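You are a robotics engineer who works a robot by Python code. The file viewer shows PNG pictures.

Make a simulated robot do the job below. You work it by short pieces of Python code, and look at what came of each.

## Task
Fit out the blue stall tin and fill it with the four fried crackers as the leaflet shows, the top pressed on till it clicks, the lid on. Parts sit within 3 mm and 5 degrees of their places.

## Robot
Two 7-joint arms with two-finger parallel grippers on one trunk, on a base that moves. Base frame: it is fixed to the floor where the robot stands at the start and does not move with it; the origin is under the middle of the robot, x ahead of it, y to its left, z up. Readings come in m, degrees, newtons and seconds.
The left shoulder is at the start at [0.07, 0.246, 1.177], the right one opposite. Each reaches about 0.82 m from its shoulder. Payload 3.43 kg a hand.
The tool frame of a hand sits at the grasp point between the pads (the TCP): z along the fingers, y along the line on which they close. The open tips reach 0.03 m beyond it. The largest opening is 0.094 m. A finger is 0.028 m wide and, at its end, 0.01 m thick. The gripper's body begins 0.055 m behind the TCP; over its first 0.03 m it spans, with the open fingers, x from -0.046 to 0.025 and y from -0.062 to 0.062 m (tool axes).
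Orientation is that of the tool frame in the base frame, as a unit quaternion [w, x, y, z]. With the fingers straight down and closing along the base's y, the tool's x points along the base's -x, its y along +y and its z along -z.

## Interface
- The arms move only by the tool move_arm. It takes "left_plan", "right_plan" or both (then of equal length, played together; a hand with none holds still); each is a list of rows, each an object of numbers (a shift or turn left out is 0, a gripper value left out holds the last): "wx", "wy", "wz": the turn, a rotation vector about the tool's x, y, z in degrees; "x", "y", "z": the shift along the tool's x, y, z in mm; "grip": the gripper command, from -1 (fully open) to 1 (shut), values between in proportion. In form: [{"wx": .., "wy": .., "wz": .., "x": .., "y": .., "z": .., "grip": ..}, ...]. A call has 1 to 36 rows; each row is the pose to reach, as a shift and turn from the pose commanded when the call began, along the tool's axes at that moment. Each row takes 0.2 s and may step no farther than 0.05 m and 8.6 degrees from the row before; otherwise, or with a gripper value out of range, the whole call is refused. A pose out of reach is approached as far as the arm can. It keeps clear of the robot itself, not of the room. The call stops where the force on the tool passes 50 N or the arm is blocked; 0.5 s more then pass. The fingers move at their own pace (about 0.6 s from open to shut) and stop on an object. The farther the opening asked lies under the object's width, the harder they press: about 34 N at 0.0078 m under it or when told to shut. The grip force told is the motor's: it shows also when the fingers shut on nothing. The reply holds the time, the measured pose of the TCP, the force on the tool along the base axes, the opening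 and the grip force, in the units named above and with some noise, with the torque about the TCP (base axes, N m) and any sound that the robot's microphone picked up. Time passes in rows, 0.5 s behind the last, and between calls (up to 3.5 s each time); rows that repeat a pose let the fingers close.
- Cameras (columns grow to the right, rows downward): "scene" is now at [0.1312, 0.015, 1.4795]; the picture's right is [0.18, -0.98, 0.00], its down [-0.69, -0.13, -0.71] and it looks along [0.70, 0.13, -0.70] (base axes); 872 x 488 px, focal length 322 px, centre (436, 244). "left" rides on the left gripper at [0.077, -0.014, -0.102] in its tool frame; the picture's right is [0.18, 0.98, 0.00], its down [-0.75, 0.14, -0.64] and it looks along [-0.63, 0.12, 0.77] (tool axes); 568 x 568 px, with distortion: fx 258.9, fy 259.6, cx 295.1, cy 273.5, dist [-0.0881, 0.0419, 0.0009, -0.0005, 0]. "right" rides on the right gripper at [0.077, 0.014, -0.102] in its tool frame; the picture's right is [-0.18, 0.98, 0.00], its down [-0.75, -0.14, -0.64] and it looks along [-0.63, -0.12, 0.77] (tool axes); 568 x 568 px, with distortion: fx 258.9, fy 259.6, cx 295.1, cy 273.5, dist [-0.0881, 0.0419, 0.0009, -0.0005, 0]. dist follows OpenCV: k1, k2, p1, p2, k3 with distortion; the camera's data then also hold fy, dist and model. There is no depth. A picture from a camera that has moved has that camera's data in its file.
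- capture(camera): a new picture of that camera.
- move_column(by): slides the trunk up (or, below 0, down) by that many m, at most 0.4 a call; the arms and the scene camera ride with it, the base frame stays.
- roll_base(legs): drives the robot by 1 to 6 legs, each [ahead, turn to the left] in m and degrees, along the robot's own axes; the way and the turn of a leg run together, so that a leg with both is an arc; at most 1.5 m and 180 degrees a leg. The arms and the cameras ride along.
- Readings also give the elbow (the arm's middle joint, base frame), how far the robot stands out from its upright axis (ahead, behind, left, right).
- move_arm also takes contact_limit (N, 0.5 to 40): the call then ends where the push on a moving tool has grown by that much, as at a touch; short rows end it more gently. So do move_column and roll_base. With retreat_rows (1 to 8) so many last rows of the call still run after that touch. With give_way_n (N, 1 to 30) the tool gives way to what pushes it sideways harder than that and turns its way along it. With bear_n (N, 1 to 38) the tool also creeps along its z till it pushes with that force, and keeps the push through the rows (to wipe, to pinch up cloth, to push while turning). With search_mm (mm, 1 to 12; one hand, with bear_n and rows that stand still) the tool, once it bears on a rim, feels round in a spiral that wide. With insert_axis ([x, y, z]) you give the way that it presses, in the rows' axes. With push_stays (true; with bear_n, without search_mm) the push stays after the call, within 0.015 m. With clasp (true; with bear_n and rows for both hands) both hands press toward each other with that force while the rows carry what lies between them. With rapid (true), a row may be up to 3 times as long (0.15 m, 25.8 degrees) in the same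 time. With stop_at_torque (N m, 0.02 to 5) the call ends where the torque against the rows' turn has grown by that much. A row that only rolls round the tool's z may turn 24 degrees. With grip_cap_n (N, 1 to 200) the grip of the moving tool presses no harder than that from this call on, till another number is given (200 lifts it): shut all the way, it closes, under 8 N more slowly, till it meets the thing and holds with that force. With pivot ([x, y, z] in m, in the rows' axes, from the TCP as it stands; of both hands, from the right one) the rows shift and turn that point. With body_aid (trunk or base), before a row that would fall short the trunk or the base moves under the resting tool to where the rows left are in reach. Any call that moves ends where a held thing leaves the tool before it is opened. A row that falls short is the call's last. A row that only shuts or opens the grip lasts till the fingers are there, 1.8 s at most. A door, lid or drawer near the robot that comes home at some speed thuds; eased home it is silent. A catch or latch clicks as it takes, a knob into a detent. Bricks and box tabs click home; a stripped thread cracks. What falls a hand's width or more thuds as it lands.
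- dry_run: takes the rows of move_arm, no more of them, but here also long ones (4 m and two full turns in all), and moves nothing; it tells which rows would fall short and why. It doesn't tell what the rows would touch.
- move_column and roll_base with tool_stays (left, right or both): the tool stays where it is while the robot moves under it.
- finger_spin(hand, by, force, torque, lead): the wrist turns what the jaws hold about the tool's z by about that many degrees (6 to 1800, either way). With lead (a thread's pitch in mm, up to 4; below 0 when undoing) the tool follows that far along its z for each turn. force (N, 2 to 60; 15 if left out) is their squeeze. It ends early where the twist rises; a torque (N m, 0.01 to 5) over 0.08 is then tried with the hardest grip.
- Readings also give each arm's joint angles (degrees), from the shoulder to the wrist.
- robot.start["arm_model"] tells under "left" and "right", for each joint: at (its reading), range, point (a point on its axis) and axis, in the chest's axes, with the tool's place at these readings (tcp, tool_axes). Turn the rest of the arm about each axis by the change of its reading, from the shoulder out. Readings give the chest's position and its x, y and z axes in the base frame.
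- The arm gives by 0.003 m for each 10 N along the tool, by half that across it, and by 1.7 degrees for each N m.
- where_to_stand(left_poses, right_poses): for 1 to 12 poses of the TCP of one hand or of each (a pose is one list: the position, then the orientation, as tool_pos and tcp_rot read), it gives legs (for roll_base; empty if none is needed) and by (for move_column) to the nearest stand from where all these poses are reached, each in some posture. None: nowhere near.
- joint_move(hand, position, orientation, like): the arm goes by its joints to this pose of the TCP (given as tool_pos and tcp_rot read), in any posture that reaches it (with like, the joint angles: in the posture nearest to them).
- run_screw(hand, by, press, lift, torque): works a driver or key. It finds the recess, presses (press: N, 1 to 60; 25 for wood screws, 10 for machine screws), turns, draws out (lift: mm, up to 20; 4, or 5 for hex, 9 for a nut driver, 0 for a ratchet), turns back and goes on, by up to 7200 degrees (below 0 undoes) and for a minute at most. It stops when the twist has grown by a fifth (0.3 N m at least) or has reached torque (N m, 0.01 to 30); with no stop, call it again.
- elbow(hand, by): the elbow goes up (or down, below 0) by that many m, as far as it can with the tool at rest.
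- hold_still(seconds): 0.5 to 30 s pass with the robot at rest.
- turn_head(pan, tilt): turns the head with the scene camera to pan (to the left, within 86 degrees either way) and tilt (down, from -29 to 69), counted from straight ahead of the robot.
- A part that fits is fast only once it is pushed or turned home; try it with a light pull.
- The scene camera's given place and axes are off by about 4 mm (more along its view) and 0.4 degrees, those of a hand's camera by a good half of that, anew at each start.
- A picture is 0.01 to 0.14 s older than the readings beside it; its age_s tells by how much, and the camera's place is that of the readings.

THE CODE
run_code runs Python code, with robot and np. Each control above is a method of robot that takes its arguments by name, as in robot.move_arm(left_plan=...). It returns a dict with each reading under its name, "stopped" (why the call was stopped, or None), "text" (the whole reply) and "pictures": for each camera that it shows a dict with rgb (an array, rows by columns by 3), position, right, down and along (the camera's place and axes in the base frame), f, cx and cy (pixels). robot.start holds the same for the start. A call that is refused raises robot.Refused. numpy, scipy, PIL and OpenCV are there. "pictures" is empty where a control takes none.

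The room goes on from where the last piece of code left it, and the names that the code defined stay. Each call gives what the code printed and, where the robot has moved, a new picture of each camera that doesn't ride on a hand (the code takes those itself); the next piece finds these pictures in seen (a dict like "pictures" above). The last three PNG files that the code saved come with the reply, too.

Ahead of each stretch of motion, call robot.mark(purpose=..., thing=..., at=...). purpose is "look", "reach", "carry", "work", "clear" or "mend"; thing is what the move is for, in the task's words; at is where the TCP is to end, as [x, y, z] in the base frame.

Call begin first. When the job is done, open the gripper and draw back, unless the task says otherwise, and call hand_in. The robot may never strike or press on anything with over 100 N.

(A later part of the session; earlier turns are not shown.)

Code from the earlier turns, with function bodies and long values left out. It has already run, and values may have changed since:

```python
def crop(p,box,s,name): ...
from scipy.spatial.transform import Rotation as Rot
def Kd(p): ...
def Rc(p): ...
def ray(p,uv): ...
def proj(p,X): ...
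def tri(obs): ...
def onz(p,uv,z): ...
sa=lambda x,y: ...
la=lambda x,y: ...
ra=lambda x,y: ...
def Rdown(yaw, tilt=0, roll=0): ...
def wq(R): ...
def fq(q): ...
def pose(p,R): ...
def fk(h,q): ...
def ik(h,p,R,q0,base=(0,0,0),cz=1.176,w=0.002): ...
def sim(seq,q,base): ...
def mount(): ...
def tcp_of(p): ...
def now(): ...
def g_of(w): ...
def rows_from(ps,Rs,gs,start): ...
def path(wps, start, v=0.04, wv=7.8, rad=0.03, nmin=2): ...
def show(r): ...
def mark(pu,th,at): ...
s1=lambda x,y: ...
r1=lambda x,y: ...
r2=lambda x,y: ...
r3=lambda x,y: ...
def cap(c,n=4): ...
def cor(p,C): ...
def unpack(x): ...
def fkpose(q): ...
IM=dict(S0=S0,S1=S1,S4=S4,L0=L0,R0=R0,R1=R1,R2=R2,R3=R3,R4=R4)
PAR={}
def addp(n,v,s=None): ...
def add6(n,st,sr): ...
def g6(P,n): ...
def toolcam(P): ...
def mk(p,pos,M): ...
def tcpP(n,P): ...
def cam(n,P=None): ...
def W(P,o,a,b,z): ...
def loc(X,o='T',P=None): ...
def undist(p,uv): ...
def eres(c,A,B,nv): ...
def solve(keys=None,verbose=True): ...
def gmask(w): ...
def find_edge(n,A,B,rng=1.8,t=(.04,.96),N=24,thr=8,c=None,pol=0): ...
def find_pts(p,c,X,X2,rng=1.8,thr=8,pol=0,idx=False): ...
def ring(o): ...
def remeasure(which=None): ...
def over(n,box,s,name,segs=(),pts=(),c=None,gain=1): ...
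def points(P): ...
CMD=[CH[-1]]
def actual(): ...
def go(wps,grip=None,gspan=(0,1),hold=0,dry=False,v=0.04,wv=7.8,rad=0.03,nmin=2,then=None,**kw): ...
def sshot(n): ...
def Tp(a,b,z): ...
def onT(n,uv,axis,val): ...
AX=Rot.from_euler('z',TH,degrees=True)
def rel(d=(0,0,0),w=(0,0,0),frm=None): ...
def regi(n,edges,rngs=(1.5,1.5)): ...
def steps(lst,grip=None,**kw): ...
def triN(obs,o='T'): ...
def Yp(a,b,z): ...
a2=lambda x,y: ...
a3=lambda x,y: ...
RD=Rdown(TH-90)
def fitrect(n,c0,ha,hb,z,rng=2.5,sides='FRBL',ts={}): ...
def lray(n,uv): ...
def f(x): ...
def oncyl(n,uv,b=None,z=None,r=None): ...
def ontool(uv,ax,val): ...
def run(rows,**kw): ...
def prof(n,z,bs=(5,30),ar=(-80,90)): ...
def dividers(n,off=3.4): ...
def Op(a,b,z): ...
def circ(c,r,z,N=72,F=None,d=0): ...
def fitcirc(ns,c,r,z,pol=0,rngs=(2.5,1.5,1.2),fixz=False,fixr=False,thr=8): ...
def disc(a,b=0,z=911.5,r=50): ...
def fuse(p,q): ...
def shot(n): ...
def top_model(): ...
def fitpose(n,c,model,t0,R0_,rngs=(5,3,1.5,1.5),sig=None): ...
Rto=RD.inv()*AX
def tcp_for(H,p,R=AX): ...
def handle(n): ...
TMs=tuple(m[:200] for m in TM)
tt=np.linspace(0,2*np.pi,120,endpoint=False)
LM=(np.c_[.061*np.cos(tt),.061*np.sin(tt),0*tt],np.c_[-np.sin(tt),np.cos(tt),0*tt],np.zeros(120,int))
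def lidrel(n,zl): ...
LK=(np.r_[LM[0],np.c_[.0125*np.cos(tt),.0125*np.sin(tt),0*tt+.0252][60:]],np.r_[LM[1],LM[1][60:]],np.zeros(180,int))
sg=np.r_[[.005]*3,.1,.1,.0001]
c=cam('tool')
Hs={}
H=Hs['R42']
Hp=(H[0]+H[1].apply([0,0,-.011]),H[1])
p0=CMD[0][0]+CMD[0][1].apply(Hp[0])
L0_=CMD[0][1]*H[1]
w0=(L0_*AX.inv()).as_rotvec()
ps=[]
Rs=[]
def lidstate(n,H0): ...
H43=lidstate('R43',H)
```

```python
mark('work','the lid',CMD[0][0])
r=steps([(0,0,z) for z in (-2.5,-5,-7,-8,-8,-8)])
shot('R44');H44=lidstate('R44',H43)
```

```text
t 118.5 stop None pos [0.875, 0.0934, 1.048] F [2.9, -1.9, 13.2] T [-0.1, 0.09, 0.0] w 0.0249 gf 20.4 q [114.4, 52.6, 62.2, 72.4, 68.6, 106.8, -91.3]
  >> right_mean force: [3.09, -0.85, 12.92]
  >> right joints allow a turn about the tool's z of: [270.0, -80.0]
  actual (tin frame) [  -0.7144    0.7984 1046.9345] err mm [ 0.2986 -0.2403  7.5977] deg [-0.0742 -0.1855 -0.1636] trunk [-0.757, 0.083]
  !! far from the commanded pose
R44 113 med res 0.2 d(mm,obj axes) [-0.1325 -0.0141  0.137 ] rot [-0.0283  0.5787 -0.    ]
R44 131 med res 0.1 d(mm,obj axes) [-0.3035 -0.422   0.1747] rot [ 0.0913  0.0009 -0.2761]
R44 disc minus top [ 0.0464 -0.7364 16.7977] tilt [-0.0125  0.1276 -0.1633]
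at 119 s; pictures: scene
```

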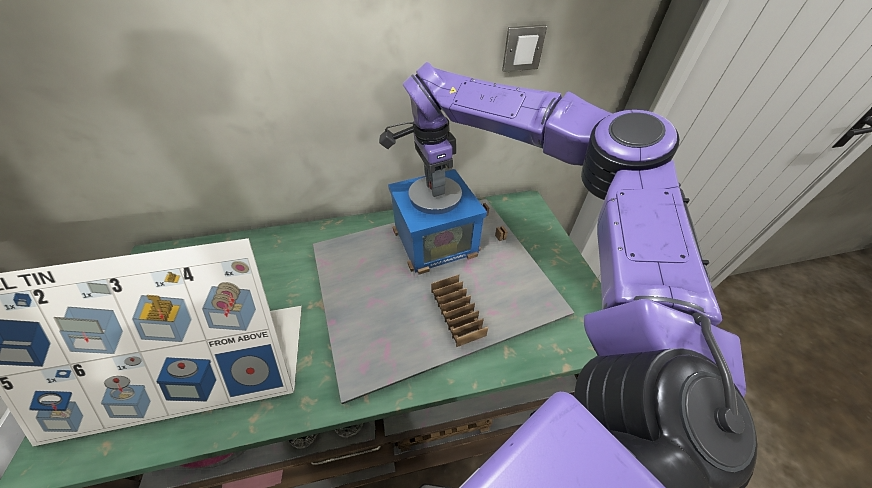

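```python
end=Tp(-150,-90,1170)
mark('clear','the lid',end)
r=steps([(0,0,4),(0,0,7.6),(0,0,7.6),(0,0,7.6)],grip=[1.0,1.0,1.0,g_of(0.05)])
shot('R45');H45=lidstate('R45',H44)
r=go([rel((0,0,55)),(end,RD)],grip=-1.0,gspan=(0.1,0.7),rad=0.025,v=0.036)
shot('R46');sshot('S46')
lidrel('R46',1010.3);lidrel('S46',1010.3)
crop(IM['R46'],(200,0,568,260),3.8,'a.png');crop(IM['S46'],(300,150,590,410),5,'b.png')
```

```text
t 119.6 stop None pos [0.875, 0.0936, 1.0489] F [0.5, 0.0, 0.1] T [-0.01, -0.01, -0.04] w 0.0497 gf 0.0 q [114.8, 52.8, 62.1, 72.9, 68.5, 107.0, -91.2]
  >> right_mean force: [-0.14, -0.14, 0.6]
  >> right joints allow a turn about the tool's z of: [270.0, -80.0]
  actual (tin frame) [  -0.9335    0.9254 1047.9971] err mm [ 0.0794 -0.1135  1.0603] deg [-0.0946 -0.2065 -0.1145] trunk [-0.757, 0.083]
R45 139 med res 0.19 d(mm,obj axes) [-0.2481 -0.0977 -0.7575] rot [-0.0567 -0.279  -0.    ]
R45 117 med res 0.1 d(mm,obj axes) [-0.6967 -0.4162  0.4869] rot [ 0.0637  0.0013 -0.2399]
R45 disc minus top [-0.0141 -0.726  16.7921] tilt [-0.0901 -0.1723 -0.1141]
t 122.1 stop None pos [0.7715, -0.0467, 1.172] F [-0.1, 0.2, 0.4] T [0.02, 0.01, -0.02] w 0.0916 gf 0.0 q [157.1, 81.0, 47.5, 101.4, 45.5, 145.9, -112.5]
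  >> right joints allow a turn about the tool's z of: [290.0, -60.0]
  actual (tin frame) [-149.4443  -90.3119 1171.4771] err mm [ 0.5559 -0.3115  1.4771] deg [0.15   0.0067 0.0166] trunk [-0.757, 0.083]
R46 88 med res 0.09 d(mm,obj axes) [ 0.1806 -0.7791  1.1485] rot [-0.0018 -0.0172 -0.1755]
R46 57 med res 0.1 d(mm,obj axes) [ 0.1567 -0.7653  1.0485] rot [ 0.0078 -0.0067 -0.    ]
lid minus top [-0.0239  0.0138 17.2   ]
S46 191 med res 0.08 d(mm,obj axes) [-2.0908 -0.0143  2.9955] rot [ 0.0204 -0.0335 -0.0801]
S46 120 med res 0.1 d(mm,obj axes) [-2.0822 -0.0109  2.5674] rot [ 0.0021 -0.0426  0.    ]
lid minus top [ 0.0086  0.0034 16.8719]
at 122 s; pictures: scene, a.png, b.png
```

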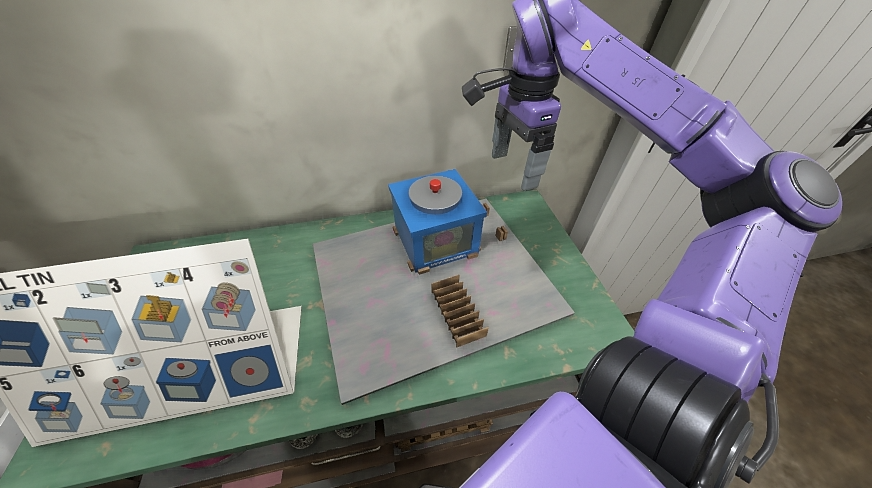

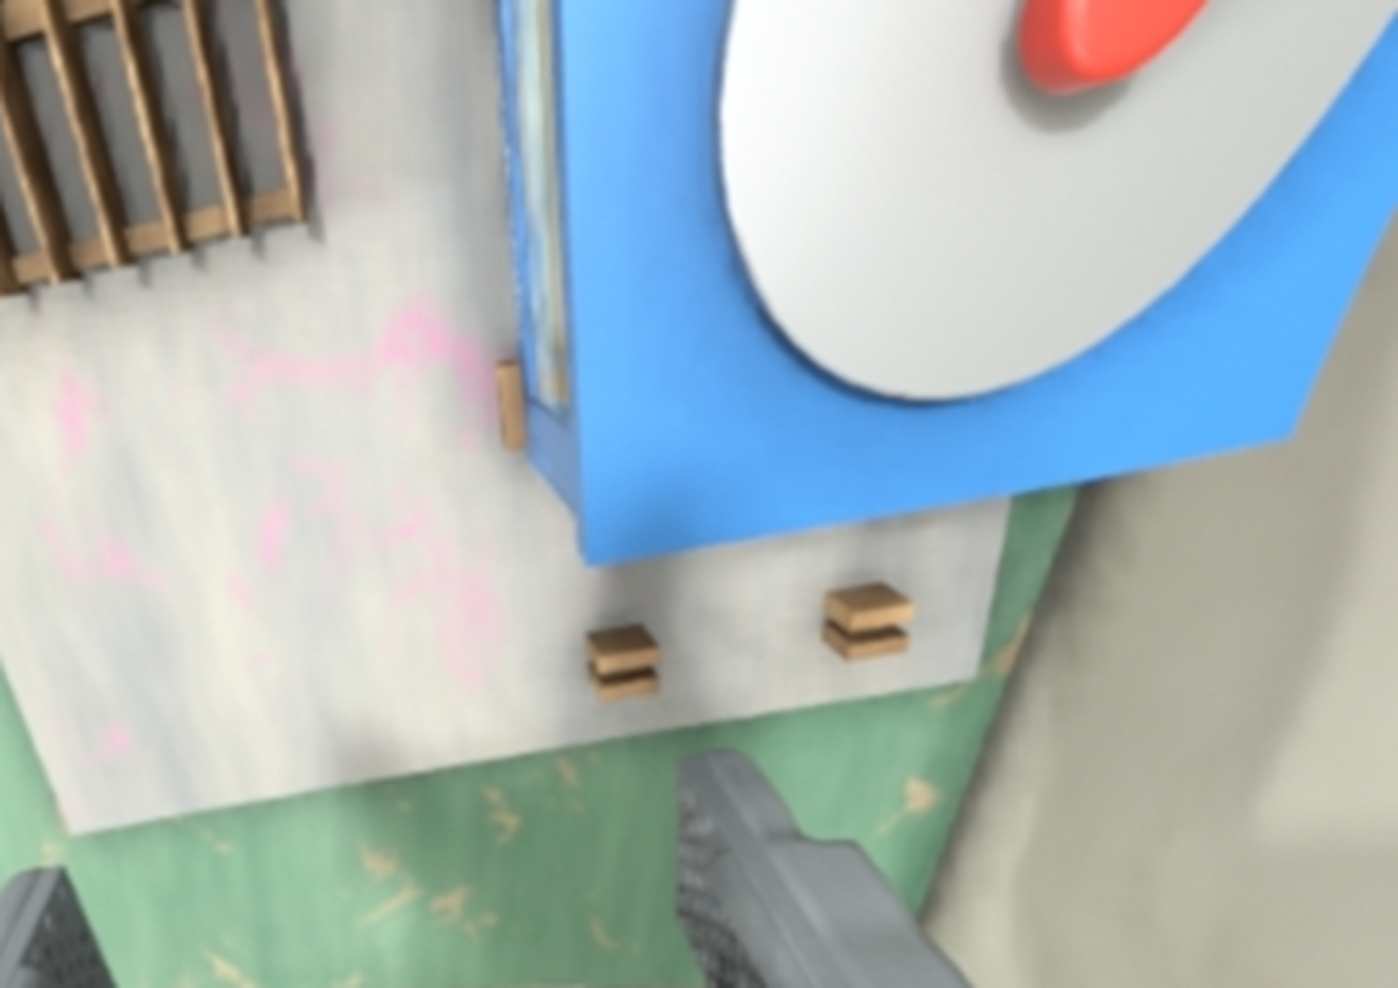

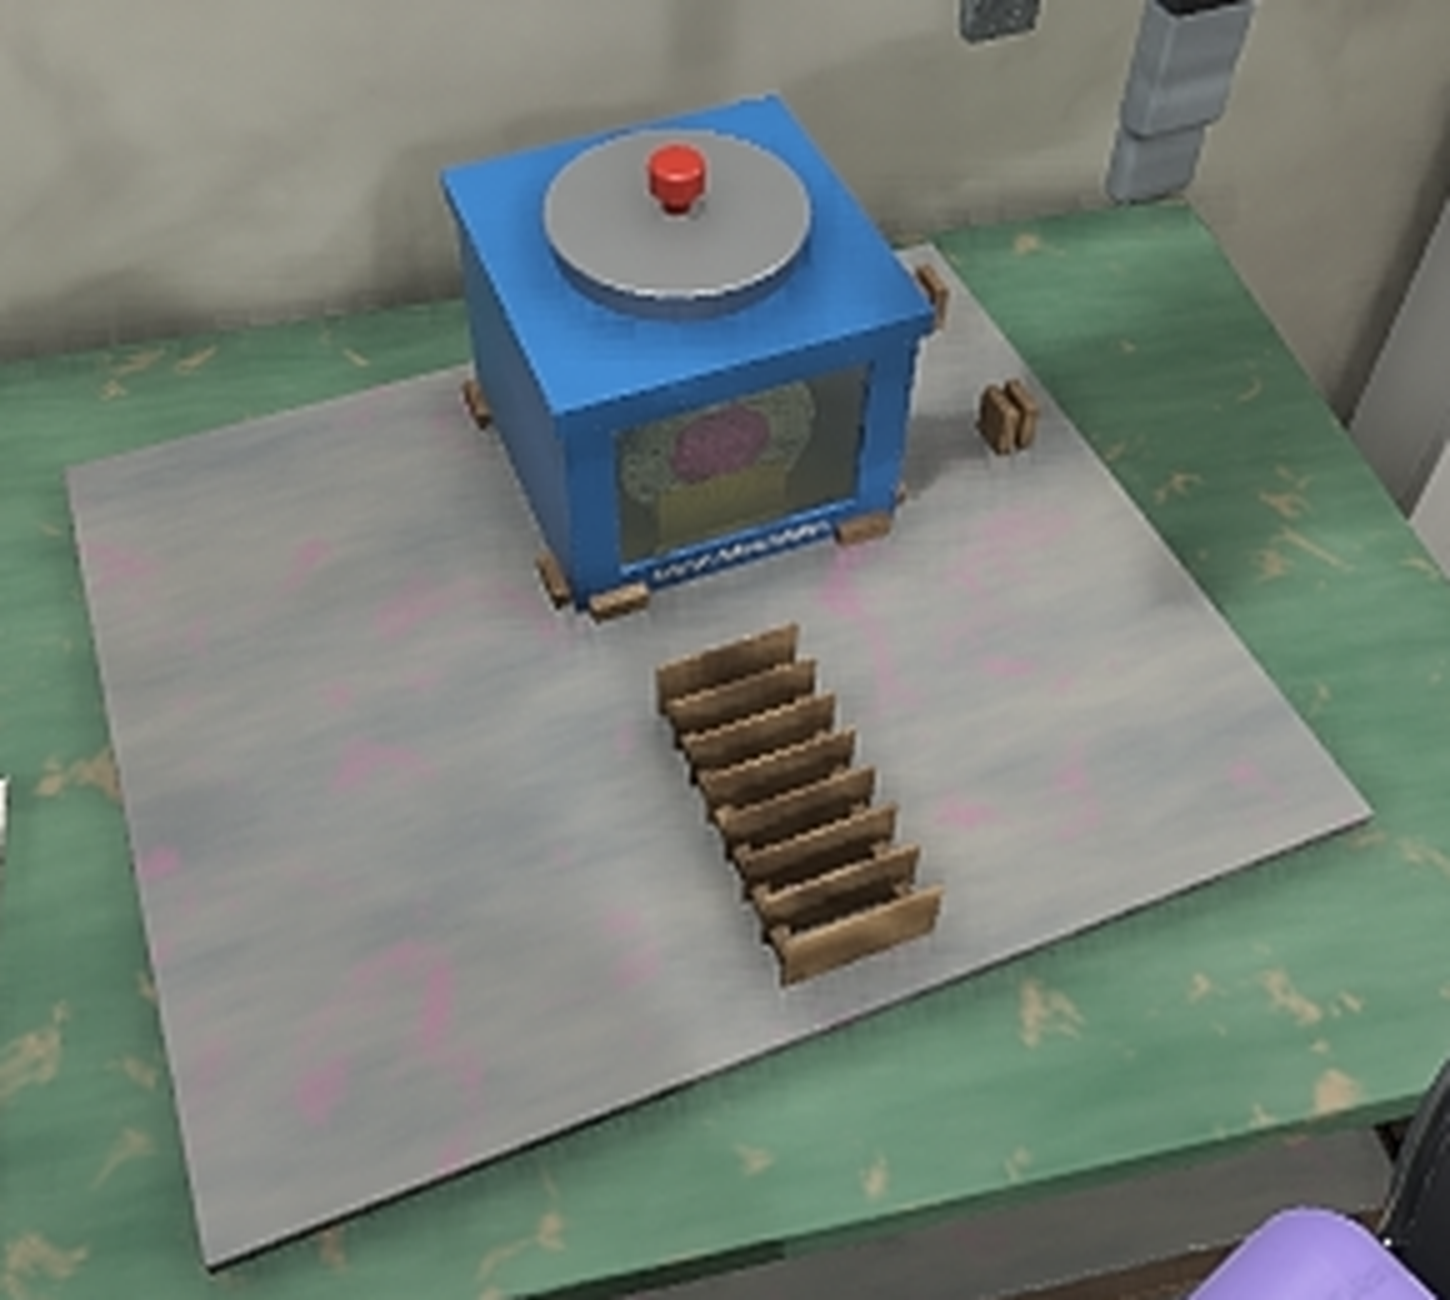

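Request:
hand_in()

```text
Handed in.
```

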